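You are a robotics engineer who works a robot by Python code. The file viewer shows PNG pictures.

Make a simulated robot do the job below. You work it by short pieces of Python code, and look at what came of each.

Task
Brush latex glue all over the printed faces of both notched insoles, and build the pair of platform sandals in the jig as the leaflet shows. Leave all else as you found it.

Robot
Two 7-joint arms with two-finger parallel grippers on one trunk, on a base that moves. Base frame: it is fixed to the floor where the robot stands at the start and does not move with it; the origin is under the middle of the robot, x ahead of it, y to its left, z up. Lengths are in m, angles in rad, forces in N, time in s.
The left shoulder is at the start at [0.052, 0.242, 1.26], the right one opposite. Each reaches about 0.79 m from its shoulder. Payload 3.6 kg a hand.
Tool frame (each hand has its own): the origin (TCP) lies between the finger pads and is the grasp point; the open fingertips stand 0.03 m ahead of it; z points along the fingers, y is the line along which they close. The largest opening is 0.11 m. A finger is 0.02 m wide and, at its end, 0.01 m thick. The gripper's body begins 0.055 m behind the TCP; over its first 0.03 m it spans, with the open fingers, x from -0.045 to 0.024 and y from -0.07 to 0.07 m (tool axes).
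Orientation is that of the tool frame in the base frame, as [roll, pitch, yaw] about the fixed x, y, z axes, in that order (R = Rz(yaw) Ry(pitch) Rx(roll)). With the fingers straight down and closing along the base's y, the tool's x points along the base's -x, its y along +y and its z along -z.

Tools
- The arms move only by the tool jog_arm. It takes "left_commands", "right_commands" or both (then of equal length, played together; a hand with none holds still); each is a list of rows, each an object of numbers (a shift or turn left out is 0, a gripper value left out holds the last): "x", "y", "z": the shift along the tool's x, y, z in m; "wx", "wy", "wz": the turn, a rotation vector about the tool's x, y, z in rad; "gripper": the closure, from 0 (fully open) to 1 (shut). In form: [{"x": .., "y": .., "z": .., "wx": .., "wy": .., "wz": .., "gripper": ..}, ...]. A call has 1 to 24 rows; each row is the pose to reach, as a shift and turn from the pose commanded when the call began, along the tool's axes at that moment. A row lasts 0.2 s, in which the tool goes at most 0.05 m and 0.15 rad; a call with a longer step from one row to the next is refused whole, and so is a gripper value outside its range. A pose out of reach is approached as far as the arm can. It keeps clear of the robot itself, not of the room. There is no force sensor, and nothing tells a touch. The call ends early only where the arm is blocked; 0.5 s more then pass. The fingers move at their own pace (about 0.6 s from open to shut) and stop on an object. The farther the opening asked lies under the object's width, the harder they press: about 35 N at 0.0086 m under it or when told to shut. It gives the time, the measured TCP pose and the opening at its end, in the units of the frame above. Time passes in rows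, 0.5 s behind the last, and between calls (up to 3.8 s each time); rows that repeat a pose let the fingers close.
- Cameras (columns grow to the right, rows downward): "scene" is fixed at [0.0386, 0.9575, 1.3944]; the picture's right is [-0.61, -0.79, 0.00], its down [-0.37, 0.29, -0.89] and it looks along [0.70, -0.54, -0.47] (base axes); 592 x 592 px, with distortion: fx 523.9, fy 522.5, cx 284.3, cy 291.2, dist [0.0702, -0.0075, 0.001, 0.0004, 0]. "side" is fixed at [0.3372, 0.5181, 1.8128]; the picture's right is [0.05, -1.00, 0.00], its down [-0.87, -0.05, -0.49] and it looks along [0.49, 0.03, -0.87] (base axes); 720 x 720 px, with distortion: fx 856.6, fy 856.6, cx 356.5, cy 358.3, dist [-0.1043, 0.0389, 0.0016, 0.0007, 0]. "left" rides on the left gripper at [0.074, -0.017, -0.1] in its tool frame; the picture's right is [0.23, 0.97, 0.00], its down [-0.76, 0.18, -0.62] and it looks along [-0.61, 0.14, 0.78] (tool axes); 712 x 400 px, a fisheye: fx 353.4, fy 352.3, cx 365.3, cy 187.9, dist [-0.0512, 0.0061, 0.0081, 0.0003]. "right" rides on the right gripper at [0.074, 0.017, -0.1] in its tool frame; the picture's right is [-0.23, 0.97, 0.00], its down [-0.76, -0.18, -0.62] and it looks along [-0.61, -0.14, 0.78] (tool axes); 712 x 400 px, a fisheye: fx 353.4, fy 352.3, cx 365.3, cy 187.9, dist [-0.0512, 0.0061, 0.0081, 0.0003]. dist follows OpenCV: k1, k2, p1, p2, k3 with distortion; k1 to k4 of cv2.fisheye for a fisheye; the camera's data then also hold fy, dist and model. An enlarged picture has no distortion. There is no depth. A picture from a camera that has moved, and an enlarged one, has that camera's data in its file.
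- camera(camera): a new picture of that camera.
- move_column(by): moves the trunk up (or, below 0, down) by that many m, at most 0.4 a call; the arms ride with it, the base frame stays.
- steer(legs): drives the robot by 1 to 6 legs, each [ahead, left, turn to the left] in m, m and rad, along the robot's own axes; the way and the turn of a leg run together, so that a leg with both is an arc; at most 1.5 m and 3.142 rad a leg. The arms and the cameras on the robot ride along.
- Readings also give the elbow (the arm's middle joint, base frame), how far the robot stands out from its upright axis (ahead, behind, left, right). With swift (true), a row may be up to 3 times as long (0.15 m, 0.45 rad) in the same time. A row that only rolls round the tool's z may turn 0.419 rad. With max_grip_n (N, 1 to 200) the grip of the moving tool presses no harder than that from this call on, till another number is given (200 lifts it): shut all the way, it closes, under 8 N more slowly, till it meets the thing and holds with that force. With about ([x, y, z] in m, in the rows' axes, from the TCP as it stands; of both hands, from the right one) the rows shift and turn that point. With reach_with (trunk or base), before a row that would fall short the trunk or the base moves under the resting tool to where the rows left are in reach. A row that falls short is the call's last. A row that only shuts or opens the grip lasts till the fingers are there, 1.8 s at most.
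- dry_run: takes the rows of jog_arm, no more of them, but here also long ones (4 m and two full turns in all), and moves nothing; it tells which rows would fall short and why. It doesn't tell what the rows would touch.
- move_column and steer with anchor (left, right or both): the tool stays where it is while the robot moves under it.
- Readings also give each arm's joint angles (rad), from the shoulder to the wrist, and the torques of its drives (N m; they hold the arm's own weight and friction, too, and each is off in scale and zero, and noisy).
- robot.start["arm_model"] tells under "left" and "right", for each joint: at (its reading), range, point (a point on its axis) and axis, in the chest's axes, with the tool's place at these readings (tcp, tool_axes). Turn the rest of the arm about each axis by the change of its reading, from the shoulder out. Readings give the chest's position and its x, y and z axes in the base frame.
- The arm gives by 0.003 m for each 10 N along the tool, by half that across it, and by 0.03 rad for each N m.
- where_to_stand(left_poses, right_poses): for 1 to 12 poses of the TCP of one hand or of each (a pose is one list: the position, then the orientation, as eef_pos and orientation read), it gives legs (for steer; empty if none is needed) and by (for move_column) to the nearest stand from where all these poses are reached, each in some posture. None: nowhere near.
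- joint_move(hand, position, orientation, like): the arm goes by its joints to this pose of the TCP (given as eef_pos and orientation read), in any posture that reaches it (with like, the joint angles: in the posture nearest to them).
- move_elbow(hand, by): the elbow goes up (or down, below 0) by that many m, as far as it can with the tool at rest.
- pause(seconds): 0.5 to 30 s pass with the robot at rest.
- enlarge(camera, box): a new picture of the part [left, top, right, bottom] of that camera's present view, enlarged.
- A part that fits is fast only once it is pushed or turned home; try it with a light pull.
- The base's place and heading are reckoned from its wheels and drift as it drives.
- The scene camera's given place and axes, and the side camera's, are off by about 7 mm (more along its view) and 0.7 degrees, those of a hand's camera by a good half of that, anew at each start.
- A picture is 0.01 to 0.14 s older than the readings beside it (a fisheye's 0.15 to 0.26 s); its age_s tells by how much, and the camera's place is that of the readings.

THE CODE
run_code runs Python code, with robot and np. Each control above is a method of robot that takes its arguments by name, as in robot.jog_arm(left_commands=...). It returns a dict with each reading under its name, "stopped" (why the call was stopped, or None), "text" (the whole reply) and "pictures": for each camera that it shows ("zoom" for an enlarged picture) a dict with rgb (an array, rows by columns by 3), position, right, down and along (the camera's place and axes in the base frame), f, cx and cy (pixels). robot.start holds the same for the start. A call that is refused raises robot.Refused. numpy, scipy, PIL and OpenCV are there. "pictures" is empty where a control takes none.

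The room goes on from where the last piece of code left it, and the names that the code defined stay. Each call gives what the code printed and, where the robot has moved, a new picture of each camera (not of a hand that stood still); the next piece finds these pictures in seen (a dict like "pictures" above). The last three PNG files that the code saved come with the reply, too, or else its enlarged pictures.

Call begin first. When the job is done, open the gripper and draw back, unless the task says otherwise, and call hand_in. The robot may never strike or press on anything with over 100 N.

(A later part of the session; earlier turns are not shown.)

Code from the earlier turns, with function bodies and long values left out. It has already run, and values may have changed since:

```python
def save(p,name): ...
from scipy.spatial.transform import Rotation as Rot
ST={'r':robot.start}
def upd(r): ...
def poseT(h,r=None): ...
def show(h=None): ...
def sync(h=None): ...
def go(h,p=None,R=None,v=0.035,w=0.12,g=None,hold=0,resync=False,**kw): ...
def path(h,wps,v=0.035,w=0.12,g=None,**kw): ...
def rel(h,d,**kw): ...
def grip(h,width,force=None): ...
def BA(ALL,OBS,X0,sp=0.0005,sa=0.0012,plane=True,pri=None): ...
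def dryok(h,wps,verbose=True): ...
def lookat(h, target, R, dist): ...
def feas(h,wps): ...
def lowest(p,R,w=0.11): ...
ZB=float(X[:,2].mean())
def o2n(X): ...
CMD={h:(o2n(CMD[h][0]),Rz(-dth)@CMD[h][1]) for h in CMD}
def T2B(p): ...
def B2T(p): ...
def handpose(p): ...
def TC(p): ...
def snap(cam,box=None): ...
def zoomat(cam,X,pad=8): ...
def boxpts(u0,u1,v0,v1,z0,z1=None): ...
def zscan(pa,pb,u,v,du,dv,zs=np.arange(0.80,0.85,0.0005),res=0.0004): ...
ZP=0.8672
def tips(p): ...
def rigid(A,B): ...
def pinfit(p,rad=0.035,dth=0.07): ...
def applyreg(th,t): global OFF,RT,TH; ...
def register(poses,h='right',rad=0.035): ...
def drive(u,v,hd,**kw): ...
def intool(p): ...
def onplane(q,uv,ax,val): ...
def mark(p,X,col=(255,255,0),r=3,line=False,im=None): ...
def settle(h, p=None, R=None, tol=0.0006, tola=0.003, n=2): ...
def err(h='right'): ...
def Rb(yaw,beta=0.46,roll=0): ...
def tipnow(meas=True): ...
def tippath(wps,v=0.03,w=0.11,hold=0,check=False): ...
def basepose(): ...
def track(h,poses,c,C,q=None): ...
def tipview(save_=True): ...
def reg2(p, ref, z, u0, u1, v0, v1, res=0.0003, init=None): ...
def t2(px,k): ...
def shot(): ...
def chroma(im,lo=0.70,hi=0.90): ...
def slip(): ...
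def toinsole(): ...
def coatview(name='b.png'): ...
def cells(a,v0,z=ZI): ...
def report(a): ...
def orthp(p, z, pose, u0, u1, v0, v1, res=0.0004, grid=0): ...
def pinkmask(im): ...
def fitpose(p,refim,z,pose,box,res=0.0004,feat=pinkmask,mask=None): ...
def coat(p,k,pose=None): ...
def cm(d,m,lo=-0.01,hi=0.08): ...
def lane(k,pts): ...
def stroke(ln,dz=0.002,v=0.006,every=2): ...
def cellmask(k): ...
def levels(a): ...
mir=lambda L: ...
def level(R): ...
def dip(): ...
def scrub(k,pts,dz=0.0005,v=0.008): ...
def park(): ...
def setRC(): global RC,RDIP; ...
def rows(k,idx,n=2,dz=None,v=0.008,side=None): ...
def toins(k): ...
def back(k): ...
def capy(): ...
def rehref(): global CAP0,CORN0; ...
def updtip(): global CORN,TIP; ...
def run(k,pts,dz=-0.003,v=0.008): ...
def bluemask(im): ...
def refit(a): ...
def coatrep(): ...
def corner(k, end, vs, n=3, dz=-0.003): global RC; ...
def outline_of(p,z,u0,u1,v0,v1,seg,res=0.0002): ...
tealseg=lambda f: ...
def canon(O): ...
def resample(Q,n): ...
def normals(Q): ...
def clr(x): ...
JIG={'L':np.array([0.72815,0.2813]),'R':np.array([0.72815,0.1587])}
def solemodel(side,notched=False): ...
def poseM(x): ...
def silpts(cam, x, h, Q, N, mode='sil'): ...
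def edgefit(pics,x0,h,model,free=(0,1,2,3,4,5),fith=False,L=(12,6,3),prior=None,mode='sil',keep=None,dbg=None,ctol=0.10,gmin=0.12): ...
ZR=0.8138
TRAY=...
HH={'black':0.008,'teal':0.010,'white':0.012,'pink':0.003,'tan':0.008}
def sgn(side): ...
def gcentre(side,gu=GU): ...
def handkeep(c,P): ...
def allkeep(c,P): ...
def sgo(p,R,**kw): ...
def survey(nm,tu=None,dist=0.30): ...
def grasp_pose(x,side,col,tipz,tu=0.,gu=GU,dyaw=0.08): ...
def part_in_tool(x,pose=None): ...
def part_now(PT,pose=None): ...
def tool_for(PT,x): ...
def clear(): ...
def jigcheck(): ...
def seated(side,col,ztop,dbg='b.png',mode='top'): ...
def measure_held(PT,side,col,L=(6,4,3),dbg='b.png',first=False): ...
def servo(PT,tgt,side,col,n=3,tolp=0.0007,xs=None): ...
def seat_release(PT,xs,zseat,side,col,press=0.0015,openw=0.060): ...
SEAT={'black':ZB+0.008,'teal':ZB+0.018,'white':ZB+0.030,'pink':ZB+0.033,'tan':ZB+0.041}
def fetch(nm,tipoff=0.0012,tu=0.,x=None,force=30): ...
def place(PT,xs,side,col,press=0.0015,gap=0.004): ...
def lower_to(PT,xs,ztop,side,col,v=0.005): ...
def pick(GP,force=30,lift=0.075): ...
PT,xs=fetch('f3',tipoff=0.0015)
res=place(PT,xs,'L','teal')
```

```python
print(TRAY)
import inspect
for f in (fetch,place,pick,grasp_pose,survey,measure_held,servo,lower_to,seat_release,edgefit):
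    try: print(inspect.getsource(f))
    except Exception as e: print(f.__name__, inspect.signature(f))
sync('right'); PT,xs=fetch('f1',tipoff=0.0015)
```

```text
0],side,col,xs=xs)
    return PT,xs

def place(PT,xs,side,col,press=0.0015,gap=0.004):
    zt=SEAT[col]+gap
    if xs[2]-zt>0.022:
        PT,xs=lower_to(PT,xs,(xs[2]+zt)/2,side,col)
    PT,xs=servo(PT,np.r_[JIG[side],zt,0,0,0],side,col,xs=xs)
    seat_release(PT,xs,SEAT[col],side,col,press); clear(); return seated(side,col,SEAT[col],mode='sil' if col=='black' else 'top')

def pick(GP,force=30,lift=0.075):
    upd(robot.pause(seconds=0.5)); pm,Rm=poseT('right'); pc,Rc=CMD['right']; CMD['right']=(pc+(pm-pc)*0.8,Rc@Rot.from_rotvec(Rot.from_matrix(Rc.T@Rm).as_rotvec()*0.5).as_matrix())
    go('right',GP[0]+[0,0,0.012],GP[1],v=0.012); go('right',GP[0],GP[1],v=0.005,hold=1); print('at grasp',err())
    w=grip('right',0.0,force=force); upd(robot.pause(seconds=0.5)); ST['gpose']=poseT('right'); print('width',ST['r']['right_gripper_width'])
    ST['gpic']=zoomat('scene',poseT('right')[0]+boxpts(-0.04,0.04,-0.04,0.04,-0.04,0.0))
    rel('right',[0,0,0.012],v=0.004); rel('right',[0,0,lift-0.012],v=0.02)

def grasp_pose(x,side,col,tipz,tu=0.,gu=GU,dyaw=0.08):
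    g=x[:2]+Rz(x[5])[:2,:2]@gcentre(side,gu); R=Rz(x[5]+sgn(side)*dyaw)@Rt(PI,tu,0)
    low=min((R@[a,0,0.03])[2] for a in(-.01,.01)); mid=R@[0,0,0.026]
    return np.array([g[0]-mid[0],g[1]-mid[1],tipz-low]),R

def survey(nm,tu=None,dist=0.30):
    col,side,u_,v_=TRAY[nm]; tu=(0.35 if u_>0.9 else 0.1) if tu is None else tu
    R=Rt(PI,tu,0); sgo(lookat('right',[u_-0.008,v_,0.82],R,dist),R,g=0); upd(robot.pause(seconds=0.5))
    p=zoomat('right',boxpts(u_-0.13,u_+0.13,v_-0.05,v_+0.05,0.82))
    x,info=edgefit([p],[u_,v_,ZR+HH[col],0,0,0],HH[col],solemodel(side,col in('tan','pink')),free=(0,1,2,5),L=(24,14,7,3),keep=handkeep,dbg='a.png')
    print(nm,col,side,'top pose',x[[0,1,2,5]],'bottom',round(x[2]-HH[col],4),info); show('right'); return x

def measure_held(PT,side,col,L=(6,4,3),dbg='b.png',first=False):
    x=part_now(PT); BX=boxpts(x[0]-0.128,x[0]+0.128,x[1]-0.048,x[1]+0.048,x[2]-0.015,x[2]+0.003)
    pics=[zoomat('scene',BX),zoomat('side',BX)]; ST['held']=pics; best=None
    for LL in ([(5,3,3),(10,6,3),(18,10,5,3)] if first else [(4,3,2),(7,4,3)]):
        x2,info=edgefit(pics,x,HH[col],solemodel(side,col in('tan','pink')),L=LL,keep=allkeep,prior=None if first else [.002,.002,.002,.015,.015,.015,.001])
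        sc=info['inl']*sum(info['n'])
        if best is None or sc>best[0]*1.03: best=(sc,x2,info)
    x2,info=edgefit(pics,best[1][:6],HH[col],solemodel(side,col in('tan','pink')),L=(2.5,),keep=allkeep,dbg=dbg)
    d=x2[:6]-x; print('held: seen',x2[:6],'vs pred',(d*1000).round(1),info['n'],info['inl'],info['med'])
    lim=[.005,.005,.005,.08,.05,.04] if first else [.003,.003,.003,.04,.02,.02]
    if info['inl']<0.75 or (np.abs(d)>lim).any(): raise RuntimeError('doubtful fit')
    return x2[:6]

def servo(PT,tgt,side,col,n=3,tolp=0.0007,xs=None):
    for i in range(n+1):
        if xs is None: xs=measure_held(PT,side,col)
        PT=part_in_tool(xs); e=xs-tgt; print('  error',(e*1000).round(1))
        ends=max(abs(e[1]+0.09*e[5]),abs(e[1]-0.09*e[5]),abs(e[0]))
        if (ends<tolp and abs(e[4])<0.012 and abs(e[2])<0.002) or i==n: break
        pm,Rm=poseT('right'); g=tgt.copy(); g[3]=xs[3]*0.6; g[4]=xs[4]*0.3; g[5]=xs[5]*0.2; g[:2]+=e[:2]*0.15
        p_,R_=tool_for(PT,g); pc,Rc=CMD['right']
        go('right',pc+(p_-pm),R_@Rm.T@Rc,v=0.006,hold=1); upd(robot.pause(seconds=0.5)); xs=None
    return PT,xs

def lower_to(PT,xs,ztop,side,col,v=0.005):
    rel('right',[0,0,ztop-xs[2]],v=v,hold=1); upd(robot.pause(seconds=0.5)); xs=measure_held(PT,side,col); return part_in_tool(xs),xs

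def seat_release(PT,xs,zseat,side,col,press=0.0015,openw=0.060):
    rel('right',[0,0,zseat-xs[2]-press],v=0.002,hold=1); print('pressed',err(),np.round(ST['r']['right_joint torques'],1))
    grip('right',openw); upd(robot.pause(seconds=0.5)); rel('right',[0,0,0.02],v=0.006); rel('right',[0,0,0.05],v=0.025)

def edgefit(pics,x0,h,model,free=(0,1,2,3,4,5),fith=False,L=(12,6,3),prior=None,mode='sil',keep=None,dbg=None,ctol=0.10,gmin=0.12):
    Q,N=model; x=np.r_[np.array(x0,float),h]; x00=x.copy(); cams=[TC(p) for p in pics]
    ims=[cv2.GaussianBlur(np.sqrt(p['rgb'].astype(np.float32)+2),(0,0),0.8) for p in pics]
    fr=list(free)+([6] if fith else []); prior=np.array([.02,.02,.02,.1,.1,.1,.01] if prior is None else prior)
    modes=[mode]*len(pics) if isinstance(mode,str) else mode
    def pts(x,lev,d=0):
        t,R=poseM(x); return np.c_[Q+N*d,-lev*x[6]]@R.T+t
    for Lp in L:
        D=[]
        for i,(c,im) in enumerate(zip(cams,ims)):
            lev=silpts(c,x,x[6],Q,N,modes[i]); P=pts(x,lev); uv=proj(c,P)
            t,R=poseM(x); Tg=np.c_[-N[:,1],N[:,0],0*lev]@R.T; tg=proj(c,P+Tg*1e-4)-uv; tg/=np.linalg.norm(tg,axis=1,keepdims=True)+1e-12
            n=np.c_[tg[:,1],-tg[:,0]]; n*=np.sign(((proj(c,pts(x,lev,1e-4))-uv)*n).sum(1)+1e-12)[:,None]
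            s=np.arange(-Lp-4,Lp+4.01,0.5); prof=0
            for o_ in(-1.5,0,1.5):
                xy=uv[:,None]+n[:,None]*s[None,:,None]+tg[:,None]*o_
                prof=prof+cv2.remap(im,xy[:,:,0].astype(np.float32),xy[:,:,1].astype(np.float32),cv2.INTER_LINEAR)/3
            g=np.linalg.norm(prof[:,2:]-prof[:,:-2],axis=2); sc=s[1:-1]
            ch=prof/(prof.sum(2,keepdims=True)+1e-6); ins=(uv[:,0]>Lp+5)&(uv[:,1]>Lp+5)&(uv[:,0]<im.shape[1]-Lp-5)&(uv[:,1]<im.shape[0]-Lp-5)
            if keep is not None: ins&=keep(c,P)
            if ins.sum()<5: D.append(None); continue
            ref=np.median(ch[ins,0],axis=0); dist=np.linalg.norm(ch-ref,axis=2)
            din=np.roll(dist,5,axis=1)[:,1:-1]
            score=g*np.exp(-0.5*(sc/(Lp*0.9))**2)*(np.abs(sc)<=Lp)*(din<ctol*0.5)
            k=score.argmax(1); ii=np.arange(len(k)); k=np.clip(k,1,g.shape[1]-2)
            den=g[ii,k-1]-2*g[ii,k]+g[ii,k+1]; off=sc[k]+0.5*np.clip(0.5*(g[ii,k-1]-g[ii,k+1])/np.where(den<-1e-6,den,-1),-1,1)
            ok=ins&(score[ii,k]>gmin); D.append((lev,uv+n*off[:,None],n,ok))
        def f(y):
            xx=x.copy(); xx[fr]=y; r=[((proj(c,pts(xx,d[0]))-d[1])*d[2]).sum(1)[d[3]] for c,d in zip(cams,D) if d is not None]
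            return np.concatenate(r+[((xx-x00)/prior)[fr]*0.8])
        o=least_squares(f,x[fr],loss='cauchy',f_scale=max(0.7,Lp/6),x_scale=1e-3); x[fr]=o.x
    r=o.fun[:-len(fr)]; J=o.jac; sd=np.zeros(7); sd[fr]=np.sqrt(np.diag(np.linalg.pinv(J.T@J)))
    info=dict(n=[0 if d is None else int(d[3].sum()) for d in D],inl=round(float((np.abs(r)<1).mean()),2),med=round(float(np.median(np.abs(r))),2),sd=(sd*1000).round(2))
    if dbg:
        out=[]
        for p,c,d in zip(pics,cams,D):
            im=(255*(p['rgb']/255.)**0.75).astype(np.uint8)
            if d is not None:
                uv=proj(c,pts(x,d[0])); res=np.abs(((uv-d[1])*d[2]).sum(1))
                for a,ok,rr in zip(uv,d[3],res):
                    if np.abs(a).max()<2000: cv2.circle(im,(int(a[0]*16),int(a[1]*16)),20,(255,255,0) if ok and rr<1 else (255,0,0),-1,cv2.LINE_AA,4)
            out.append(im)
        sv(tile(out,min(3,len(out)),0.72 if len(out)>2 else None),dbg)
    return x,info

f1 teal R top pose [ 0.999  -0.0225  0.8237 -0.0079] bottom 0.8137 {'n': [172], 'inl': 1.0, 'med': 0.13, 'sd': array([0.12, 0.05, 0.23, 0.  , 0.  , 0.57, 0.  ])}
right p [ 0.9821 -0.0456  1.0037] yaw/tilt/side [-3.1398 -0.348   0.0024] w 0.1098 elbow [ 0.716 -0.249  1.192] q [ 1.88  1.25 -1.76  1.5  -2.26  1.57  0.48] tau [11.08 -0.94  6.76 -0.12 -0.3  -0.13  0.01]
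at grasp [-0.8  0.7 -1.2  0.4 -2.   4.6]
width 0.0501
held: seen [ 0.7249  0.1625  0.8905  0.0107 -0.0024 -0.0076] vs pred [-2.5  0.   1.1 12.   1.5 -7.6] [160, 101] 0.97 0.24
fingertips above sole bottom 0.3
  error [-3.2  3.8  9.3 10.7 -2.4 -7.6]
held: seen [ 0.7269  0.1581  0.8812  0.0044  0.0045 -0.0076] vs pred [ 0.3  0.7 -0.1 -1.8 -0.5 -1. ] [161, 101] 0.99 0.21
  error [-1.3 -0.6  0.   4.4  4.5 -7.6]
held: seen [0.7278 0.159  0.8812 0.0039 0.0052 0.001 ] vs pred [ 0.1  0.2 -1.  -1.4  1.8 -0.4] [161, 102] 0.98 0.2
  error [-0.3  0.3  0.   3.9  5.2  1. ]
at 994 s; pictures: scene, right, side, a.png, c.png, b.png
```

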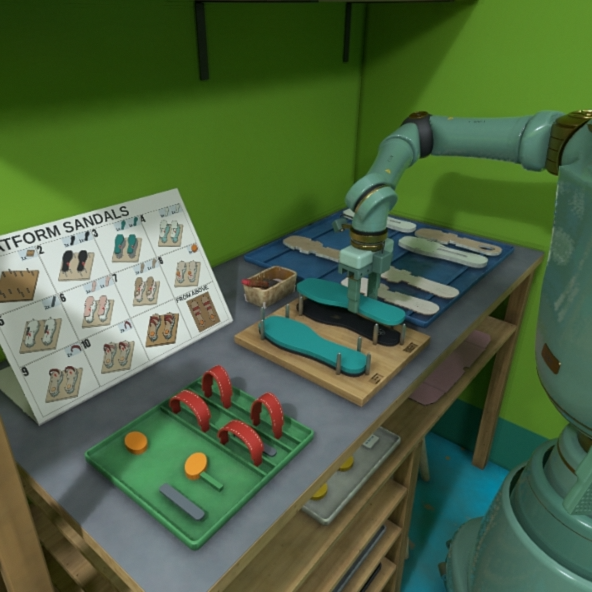

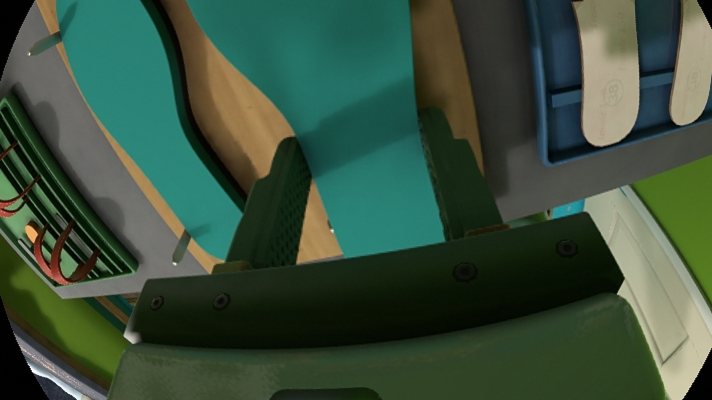

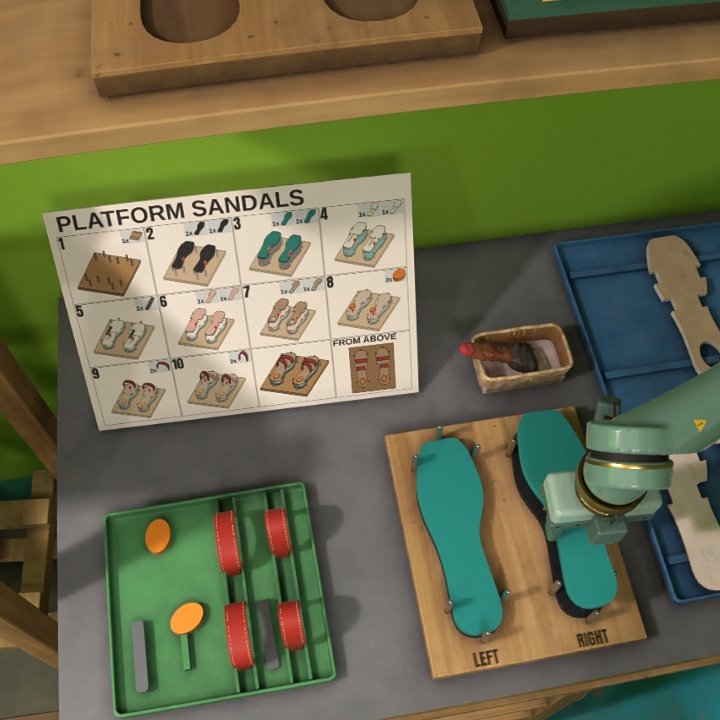

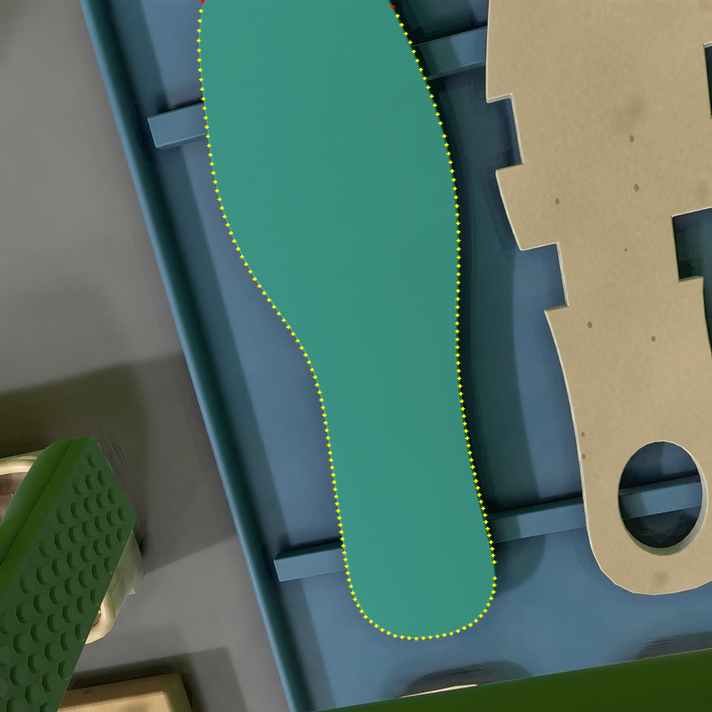

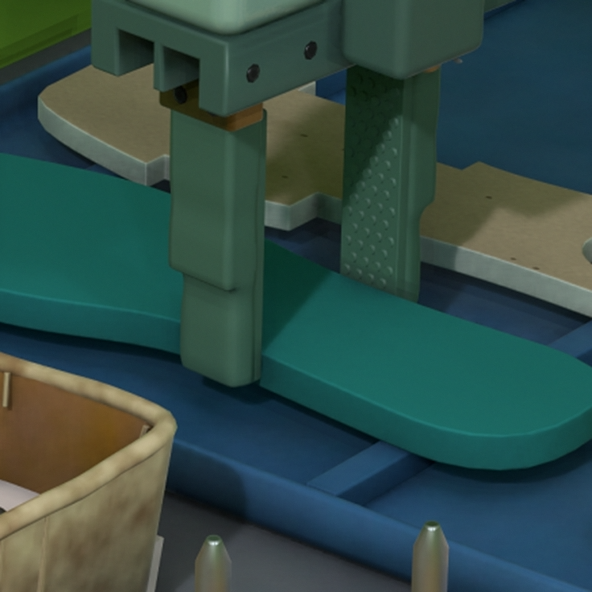

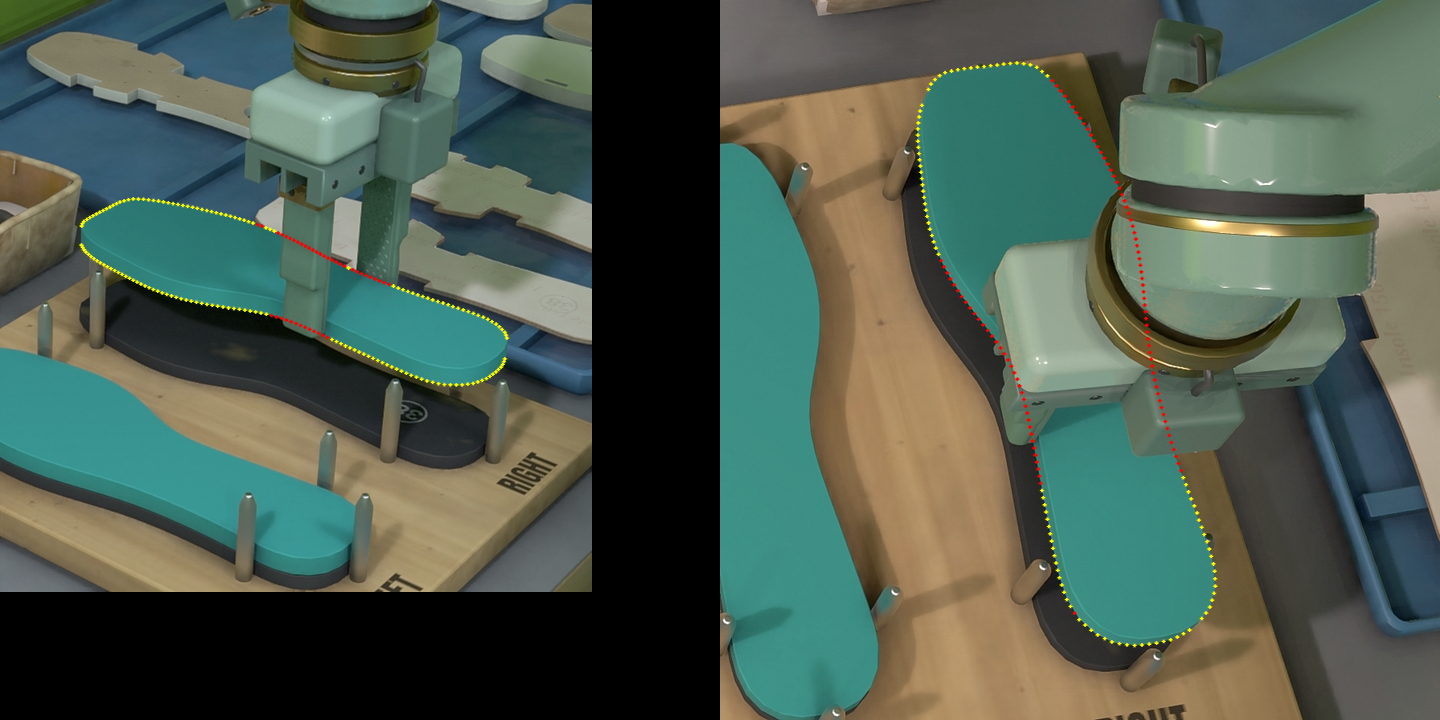

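```python
res=place(PT,xs,'R','teal')
sync('right')
print(res)
print(TRAY)
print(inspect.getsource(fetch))
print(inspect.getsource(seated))
```

```text
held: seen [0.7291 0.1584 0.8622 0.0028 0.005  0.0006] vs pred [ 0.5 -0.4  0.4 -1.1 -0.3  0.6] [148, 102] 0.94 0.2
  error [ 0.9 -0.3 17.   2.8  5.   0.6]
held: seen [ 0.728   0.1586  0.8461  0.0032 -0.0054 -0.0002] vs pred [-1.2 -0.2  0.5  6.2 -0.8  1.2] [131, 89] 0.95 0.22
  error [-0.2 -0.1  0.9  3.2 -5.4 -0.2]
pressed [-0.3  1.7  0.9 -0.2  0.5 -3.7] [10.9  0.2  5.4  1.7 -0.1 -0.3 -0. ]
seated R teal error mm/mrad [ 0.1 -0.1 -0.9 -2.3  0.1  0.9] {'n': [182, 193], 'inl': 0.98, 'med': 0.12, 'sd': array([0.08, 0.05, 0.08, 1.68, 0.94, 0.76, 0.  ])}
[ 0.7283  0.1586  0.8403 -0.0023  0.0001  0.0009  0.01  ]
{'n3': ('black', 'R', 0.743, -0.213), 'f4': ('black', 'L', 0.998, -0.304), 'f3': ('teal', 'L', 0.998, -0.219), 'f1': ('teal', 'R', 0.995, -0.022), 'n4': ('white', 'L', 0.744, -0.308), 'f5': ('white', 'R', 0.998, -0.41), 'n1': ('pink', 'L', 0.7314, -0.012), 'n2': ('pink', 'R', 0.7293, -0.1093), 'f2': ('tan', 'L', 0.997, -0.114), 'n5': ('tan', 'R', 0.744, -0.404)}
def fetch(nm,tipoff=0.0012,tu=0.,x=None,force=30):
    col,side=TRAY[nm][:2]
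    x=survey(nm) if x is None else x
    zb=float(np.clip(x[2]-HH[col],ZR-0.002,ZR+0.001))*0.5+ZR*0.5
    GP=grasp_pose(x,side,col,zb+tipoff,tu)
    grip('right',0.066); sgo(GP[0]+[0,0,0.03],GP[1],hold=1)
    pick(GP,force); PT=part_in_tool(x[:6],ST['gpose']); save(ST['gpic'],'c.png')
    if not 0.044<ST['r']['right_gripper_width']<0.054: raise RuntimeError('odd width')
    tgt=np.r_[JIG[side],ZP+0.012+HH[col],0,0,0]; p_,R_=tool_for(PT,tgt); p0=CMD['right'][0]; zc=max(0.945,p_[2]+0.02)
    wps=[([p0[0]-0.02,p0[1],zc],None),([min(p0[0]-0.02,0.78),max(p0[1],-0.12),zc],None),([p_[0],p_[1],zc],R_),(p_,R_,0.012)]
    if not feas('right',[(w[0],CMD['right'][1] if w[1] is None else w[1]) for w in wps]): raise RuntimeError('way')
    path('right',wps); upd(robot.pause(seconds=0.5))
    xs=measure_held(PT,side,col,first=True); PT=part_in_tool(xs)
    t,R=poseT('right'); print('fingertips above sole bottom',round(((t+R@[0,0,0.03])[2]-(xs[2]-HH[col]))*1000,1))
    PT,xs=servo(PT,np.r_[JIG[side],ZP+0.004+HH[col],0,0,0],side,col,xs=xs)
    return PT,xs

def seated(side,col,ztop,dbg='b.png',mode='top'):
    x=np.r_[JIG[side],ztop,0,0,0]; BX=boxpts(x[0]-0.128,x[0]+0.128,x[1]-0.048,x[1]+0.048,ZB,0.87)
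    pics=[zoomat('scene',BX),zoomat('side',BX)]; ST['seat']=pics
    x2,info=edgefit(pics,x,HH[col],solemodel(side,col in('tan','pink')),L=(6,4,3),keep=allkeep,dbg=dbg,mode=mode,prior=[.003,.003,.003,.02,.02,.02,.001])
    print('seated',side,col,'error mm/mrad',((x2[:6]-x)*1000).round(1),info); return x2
at 1003 s; pictures: scene, right, side, b.png
```

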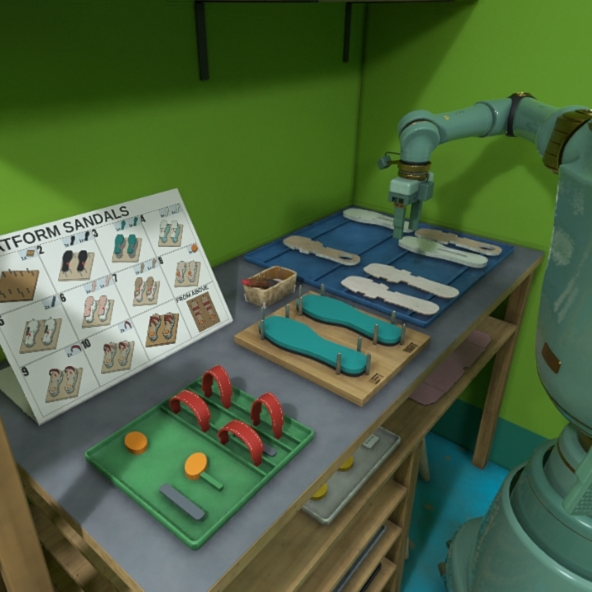

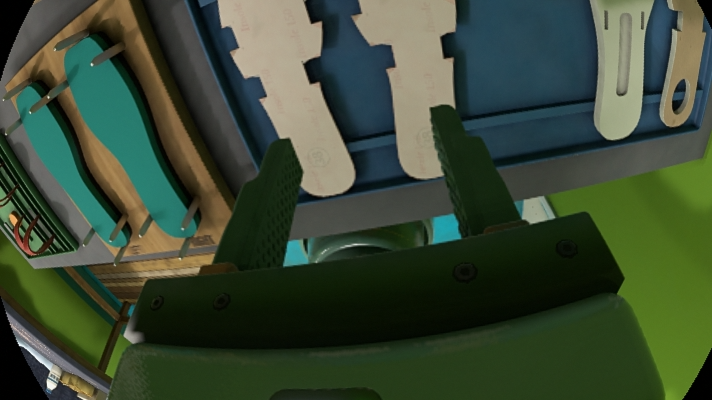

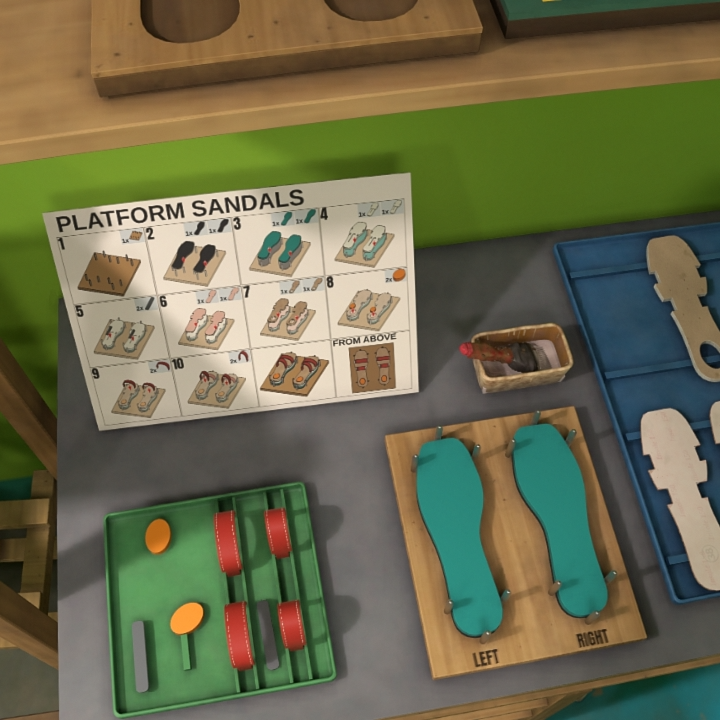

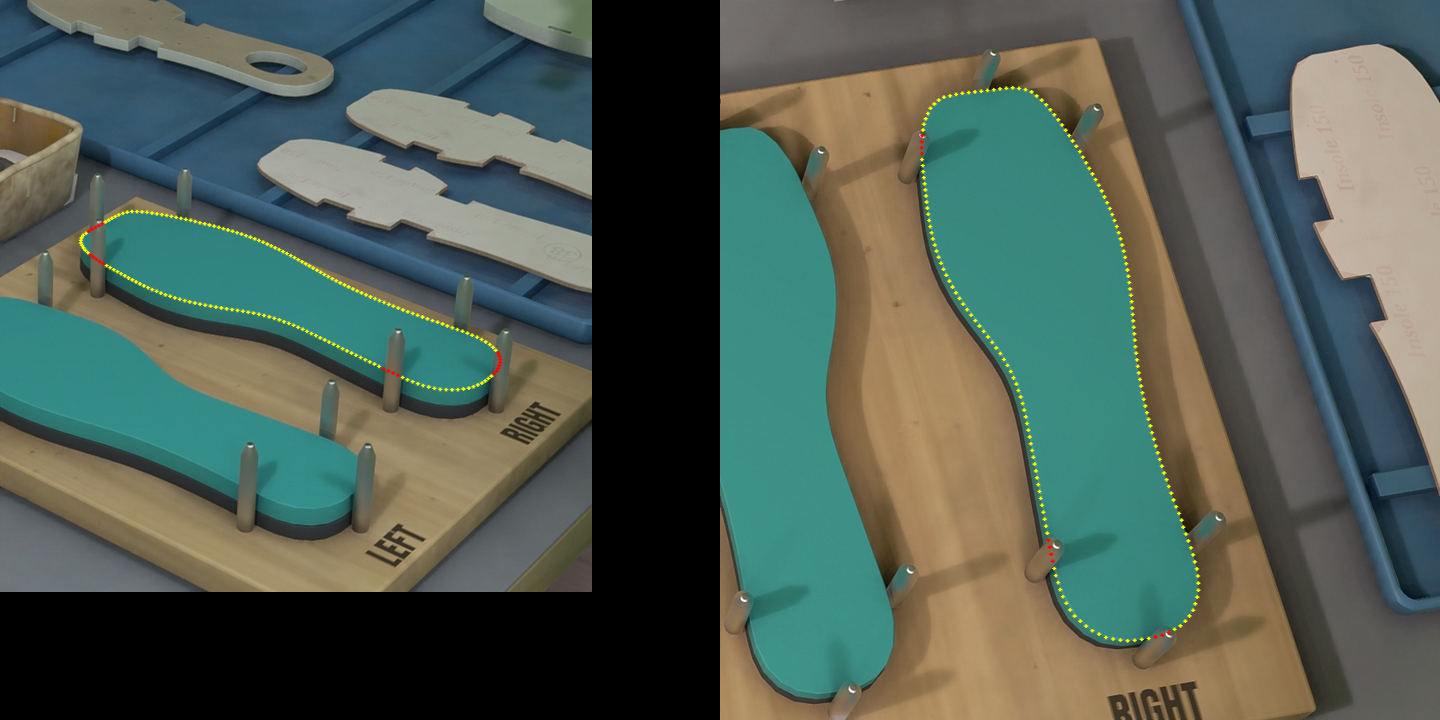

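```python
sync('right'); PT,xs=fetch('n4',tipoff=0.002)
```

```text
n4 white L top pose [ 0.7435 -0.3113  0.827  -0.0012] bottom 0.815 {'n': [173], 'inl': 0.98, 'med': 0.22, 'sd': array([0.16, 0.05, 0.2 , 0.  , 0.  , 0.58, 0.  ])}
right p [ 0.7766 -0.3312  0.9929] yaw/tilt/side [-3.1396 -0.099   0.0066] w 0.1102 elbow [ 0.478 -0.411  1.173] q [ 1.75  2.2  -1.56  1.94 -2.2   1.83 -0.19] tau [-1.88 -0.14  6.52  0.47 -0.1   0.09  0.03]
at grasp [-0.6  0.7  0.2 -3.7  0.7  0.8]
width 0.0503
held: seen [ 0.7249  0.2822  0.8892 -0.0018 -0.0004  0.0047] vs pred [ 0.2 -0.6 -0.5 -1.8 -0.4  5.9] [139, 75] 1.0 0.15
fingertips above sole bottom 1.9
  error [-3.3  0.9  6.  -1.8 -0.4  4.7]
held: seen [ 0.7273  0.2802  0.8823 -0.0028 -0.0005  0.0047] vs pred [-0.6  0.5 -1.6 -1.  -0.1  0. ] [141, 77] 1.0 0.18
  error [-0.9 -1.1 -0.9 -2.8 -0.5  4.7]
held: seen [ 0.7271  0.2817  0.8831 -0.003  -0.0003  0.0045] vs pred [ 1.9 -0.8 -0.7 -0.1  0.2 -0.3] [139, 74] 1.0 0.19
  error [-1.   0.4 -0.1 -3.  -0.3  4.5]
held: seen [ 0.728   0.281   0.8835 -0.0029  0.0004 -0.004 ] vs pred [-1.7  1.2  0.6 -2.   1.5 -1.5] [140, 79] 1.0 0.17
  error [-0.1 -0.3  0.3 -2.9  0.4 -4. ]
at 1024 s; pictures: scene, right, side, a.png, c.png, b.png
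```

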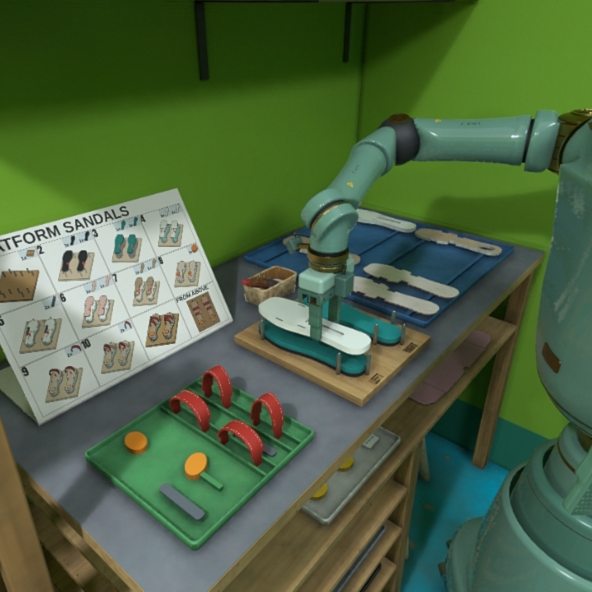

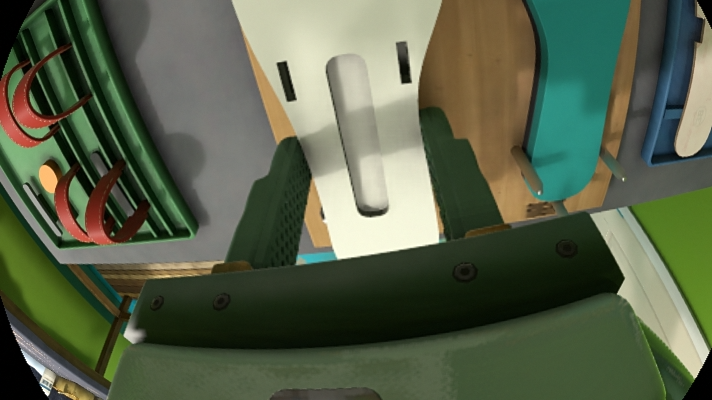

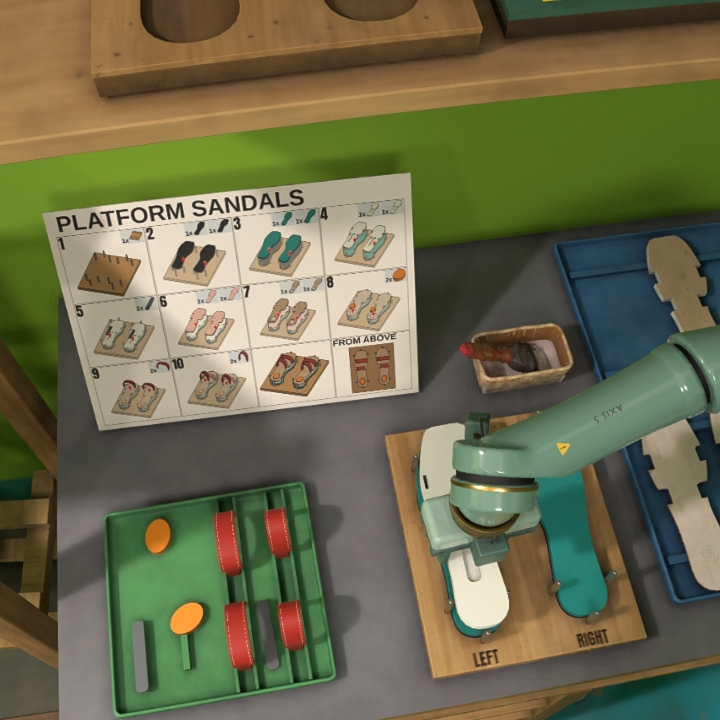

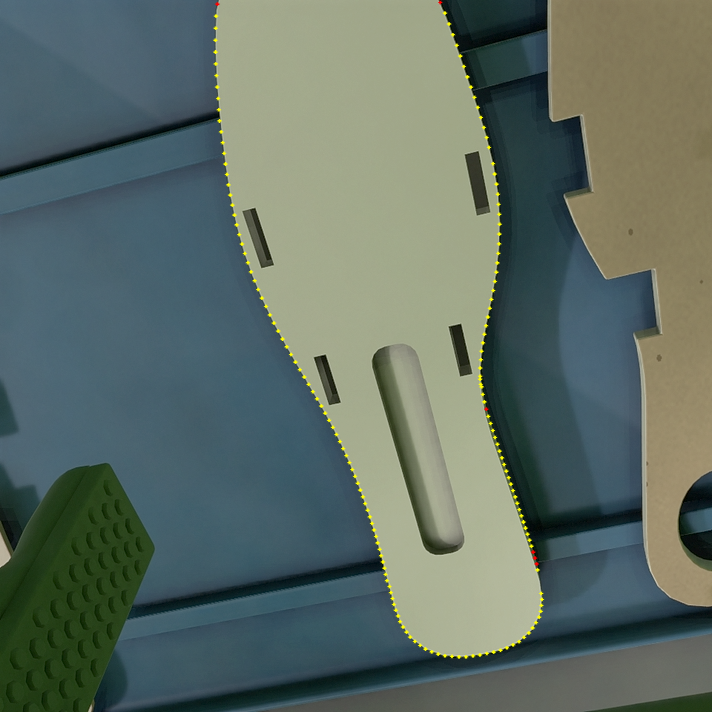

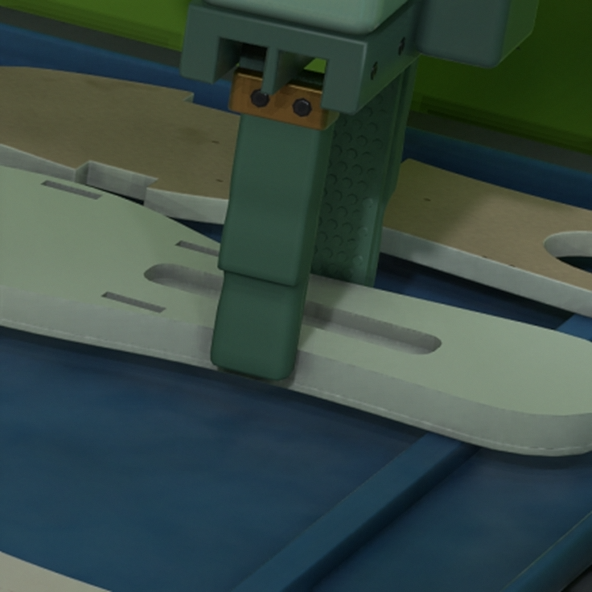

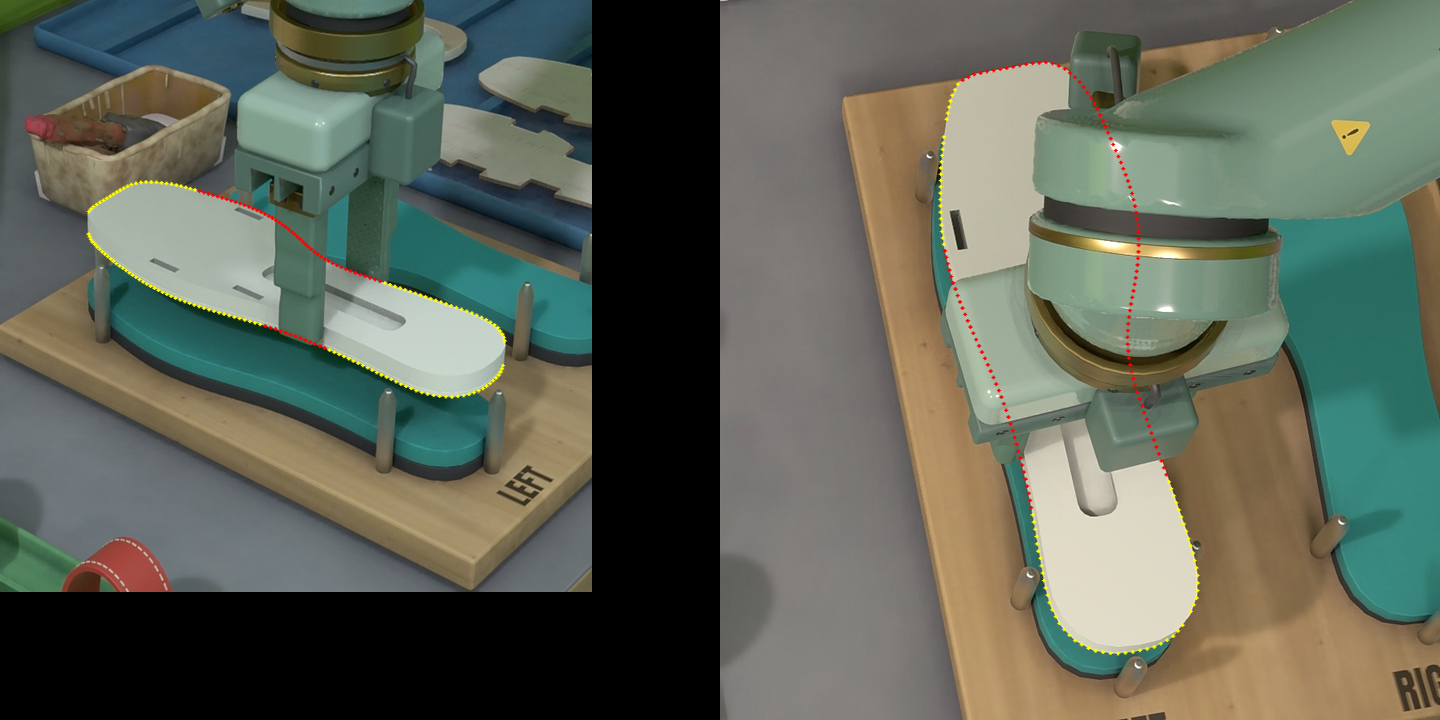

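```python
res=place(PT,xs,'L','white')
sync('right')
print(res)
x=survey('f5',tu=0.5,dist=0.3)
for tu in (0,0.1,0.2,0.3,0.4):
    GP=grasp_pose(x,'R','white',0.8158,tu)
    print(tu,feas('right',[(GP[0]+[0,0,0.03],GP[1]),(GP[0],GP[1]),(GP[0]+[0,0,0.075],GP[1])]))
```

```text
held: seen [ 0.7285  0.2805  0.8703 -0.0011  0.0001 -0.0036] vs pred [-0.2 -0.7 -0.8  1.8 -0.3  0.4] [139, 74] 0.95 0.16
  error [ 0.4 -0.8 13.1 -1.1  0.1 -3.6]
held: seen [ 0.7287  0.2803  0.8586  0.0006  0.0001 -0.0035] vs pred [1.  0.8 0.9 1.7 0.1 0.1] [134, 80] 0.94 0.14
  error [ 0.5 -1.   1.3  0.6  0.1 -3.5]
held: seen [ 0.7285  0.2814  0.857  -0.0003  0.      0.0028] vs pred [ 0.1 -0.7 -0.2  0.1 -1.  -1.7] [135, 77] 0.94 0.14
  error [ 0.4  0.1 -0.2 -0.3  0.   2.8]
pressed [-3.9 -1.3  2.5 -1.3 -0.6  5.3] [14.5  0.1  6.   0.3 -0.2 -0.4 -0. ]
seated L white error mm/mrad [ 0.   0.1 -0.4 -7.2 -1.3  3.2] {'n': [198, 200], 'inl': 0.93, 'med': 0.23, 'sd': array([0.08, 0.06, 0.08, 1.77, 0.89, 0.9 , 0.  ])}
[ 0.7282  0.2814  0.8528 -0.0072 -0.0013  0.0032  0.012 ]
f5 white R top pose [ 0.995  -0.4132  0.8255 -0.0017] bottom 0.8135 {'n': [162], 'inl': 0.99, 'med': 0.14, 'sd': array([0.15, 0.05, 0.25, 0.  , 0.  , 0.59, 0.  ])}
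right p [ 0.9559 -0.4319  0.9948] yaw/tilt/side [ 3.1325 -0.498   0.0014] w 0.1098 elbow [ 0.582 -0.383  1.16 ] q [ 1.92  1.87 -1.72  1.14 -1.96  1.28 -0.42] tau [ 1.05 -2.85  6.37  0.57  0.03 -0.22 -0.01]
NOT OK: right hand would fall short: row 1, 2, 3 (row 1: the arm is stretched; short by 0.019 m and 0.087 rad; the last pose is in reach with the trunk moved by -0.05 m; with reach_with the robot looks for a place from which the rows are in reach)
0 False
NOT OK: right hand would fall short: row 2 (row 2: the arm is stretched; short by 0.008 m and 0.0 rad; another posture of the arm reaches the last pose; with reach_with the robot looks for a place from which the rows are in reach)
0.1 False
0.2 True
0.3 True
0.4 True
at 1039 s; pictures: scene, right, side, b.png, a.png
```

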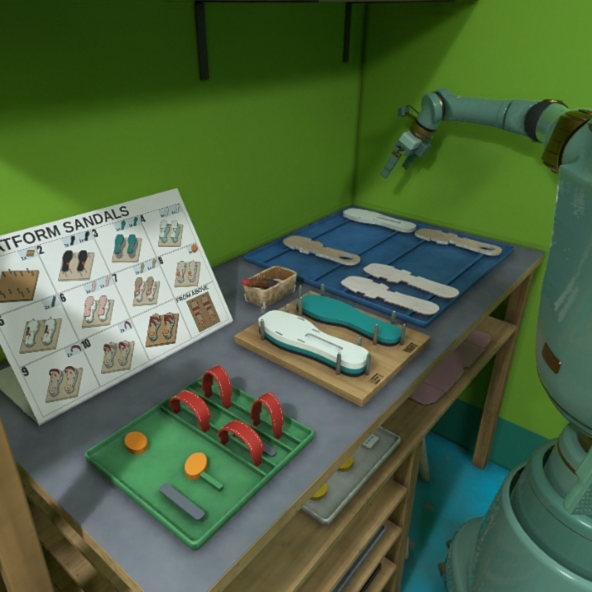

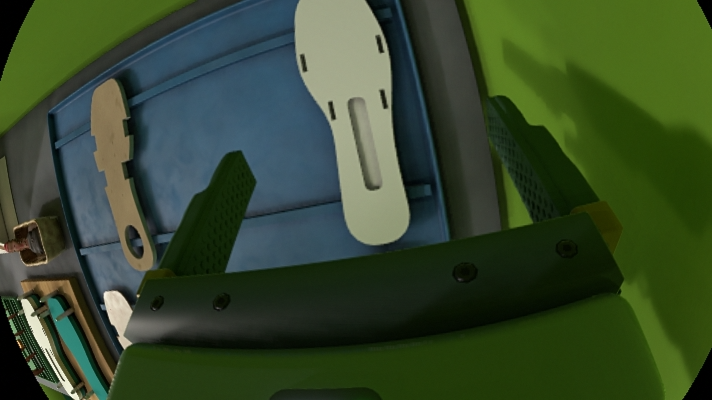

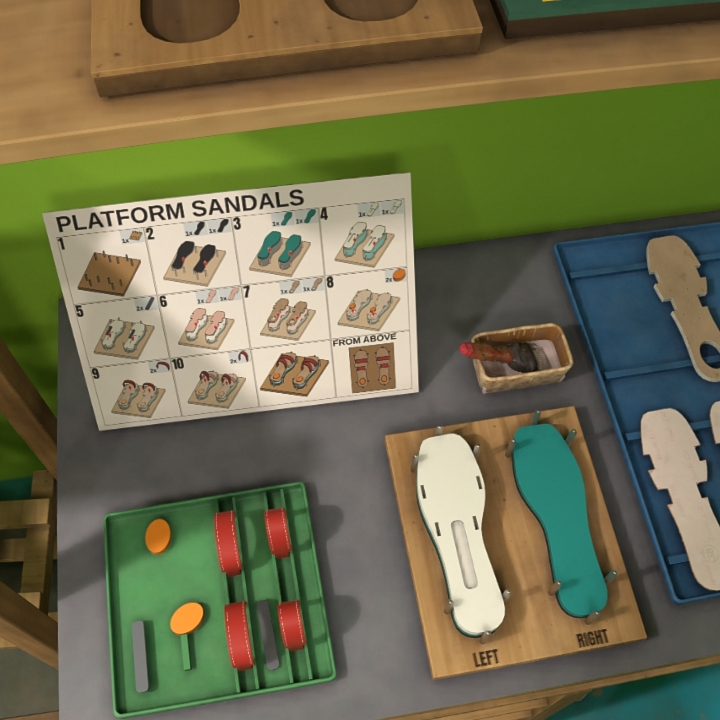

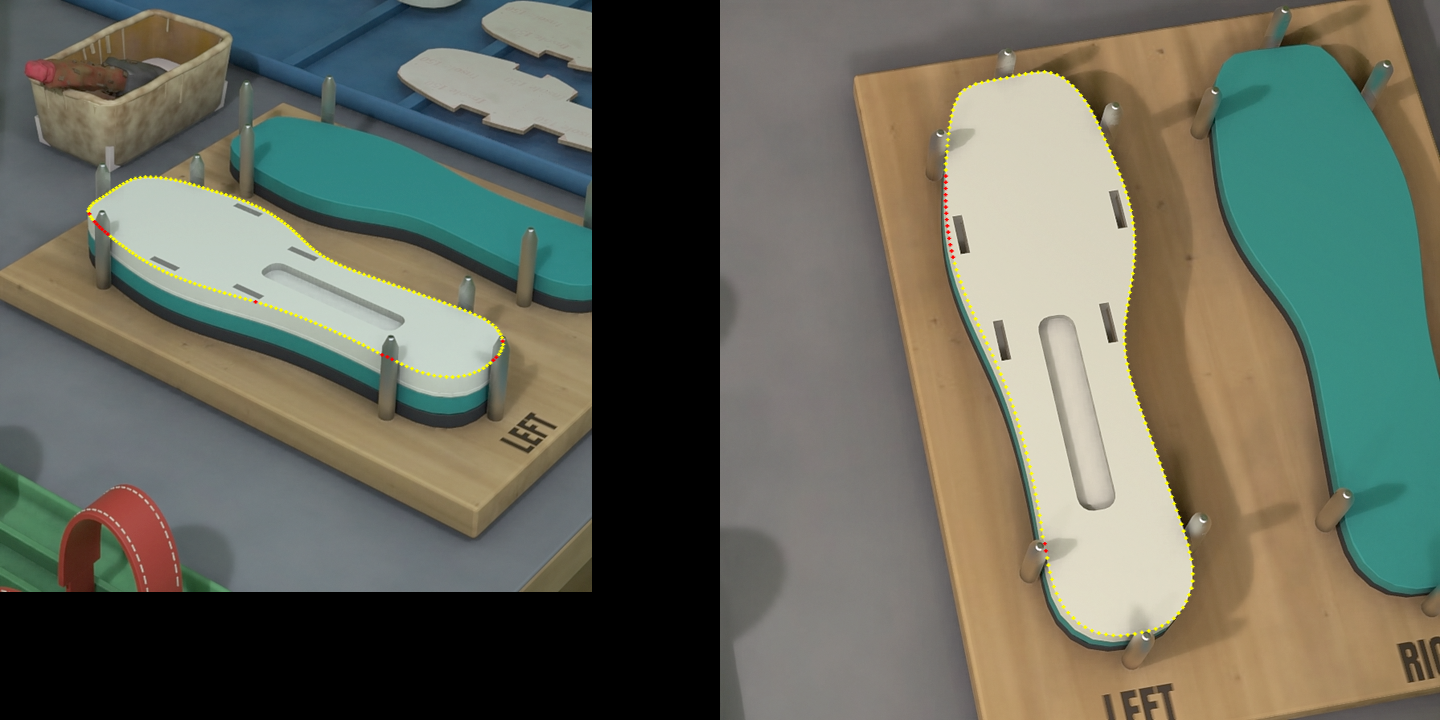

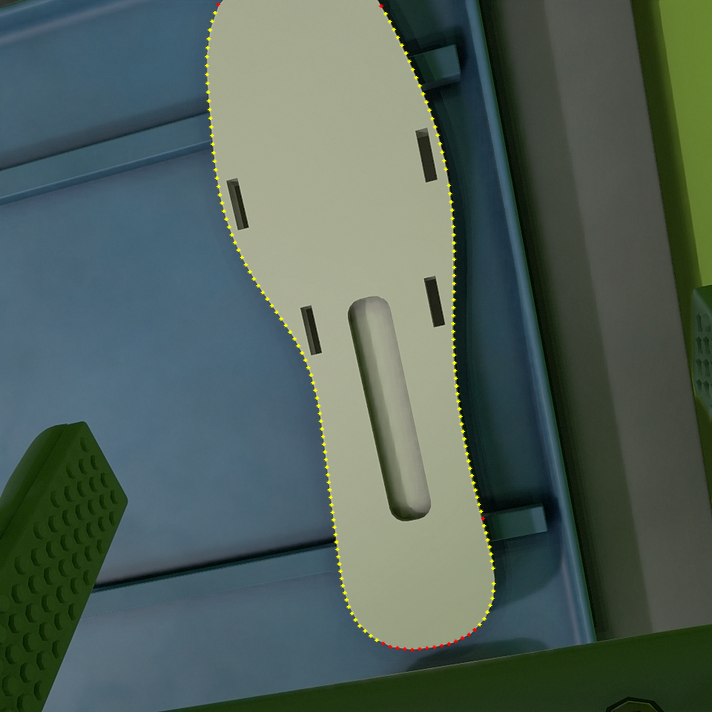

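```python
sync('right'); PT,xs=fetch('f5',tipoff=0.0008,tu=0.22,x=x)
```

```text
at grasp [-0.3 -0.1 -2.3  2.4 -2.2 -1.1]
width 0.05
held: seen [ 0.7292  0.157   0.8863 -0.0023  0.0024 -0.0065] vs pred [-0.1  0.3 -0.6 -2.5  0.4 -6.8] [161, 114] 1.0 0.15
fingertips above sole bottom 1.4
  error [ 1.  -1.7  3.1 -2.3  2.4 -6.5]
held: seen [ 0.7284  0.1578  0.8836 -0.0035  0.0026 -0.0067] vs pred [-0.   0.4  0.5 -1.2  0.2 -0.3] [161, 114] 1.0 0.17
  error [ 0.3 -0.9  0.4 -3.5  2.6 -6.7]
held: seen [ 0.728   0.1579  0.8835 -0.0038  0.0036  0.0019] vs pred [ 0.  -0.1  0.1 -0.4 -2.  -0.3] [161, 114] 1.0 0.17
  error [-0.1 -0.8  0.3 -3.8  3.6  1.9]
held: seen [ 0.7276  0.159   0.8832 -0.0059 -0.008   0.0021] vs pred [ 1.4 -0.8 -0.2 -1.1  1.4  0.1] [159, 114] 1.0 0.17
  error [-0.6  0.3 -0.  -5.9 -8.   2.1]
at 1057 s; pictures: scene, right, side, c.png, b.png
```

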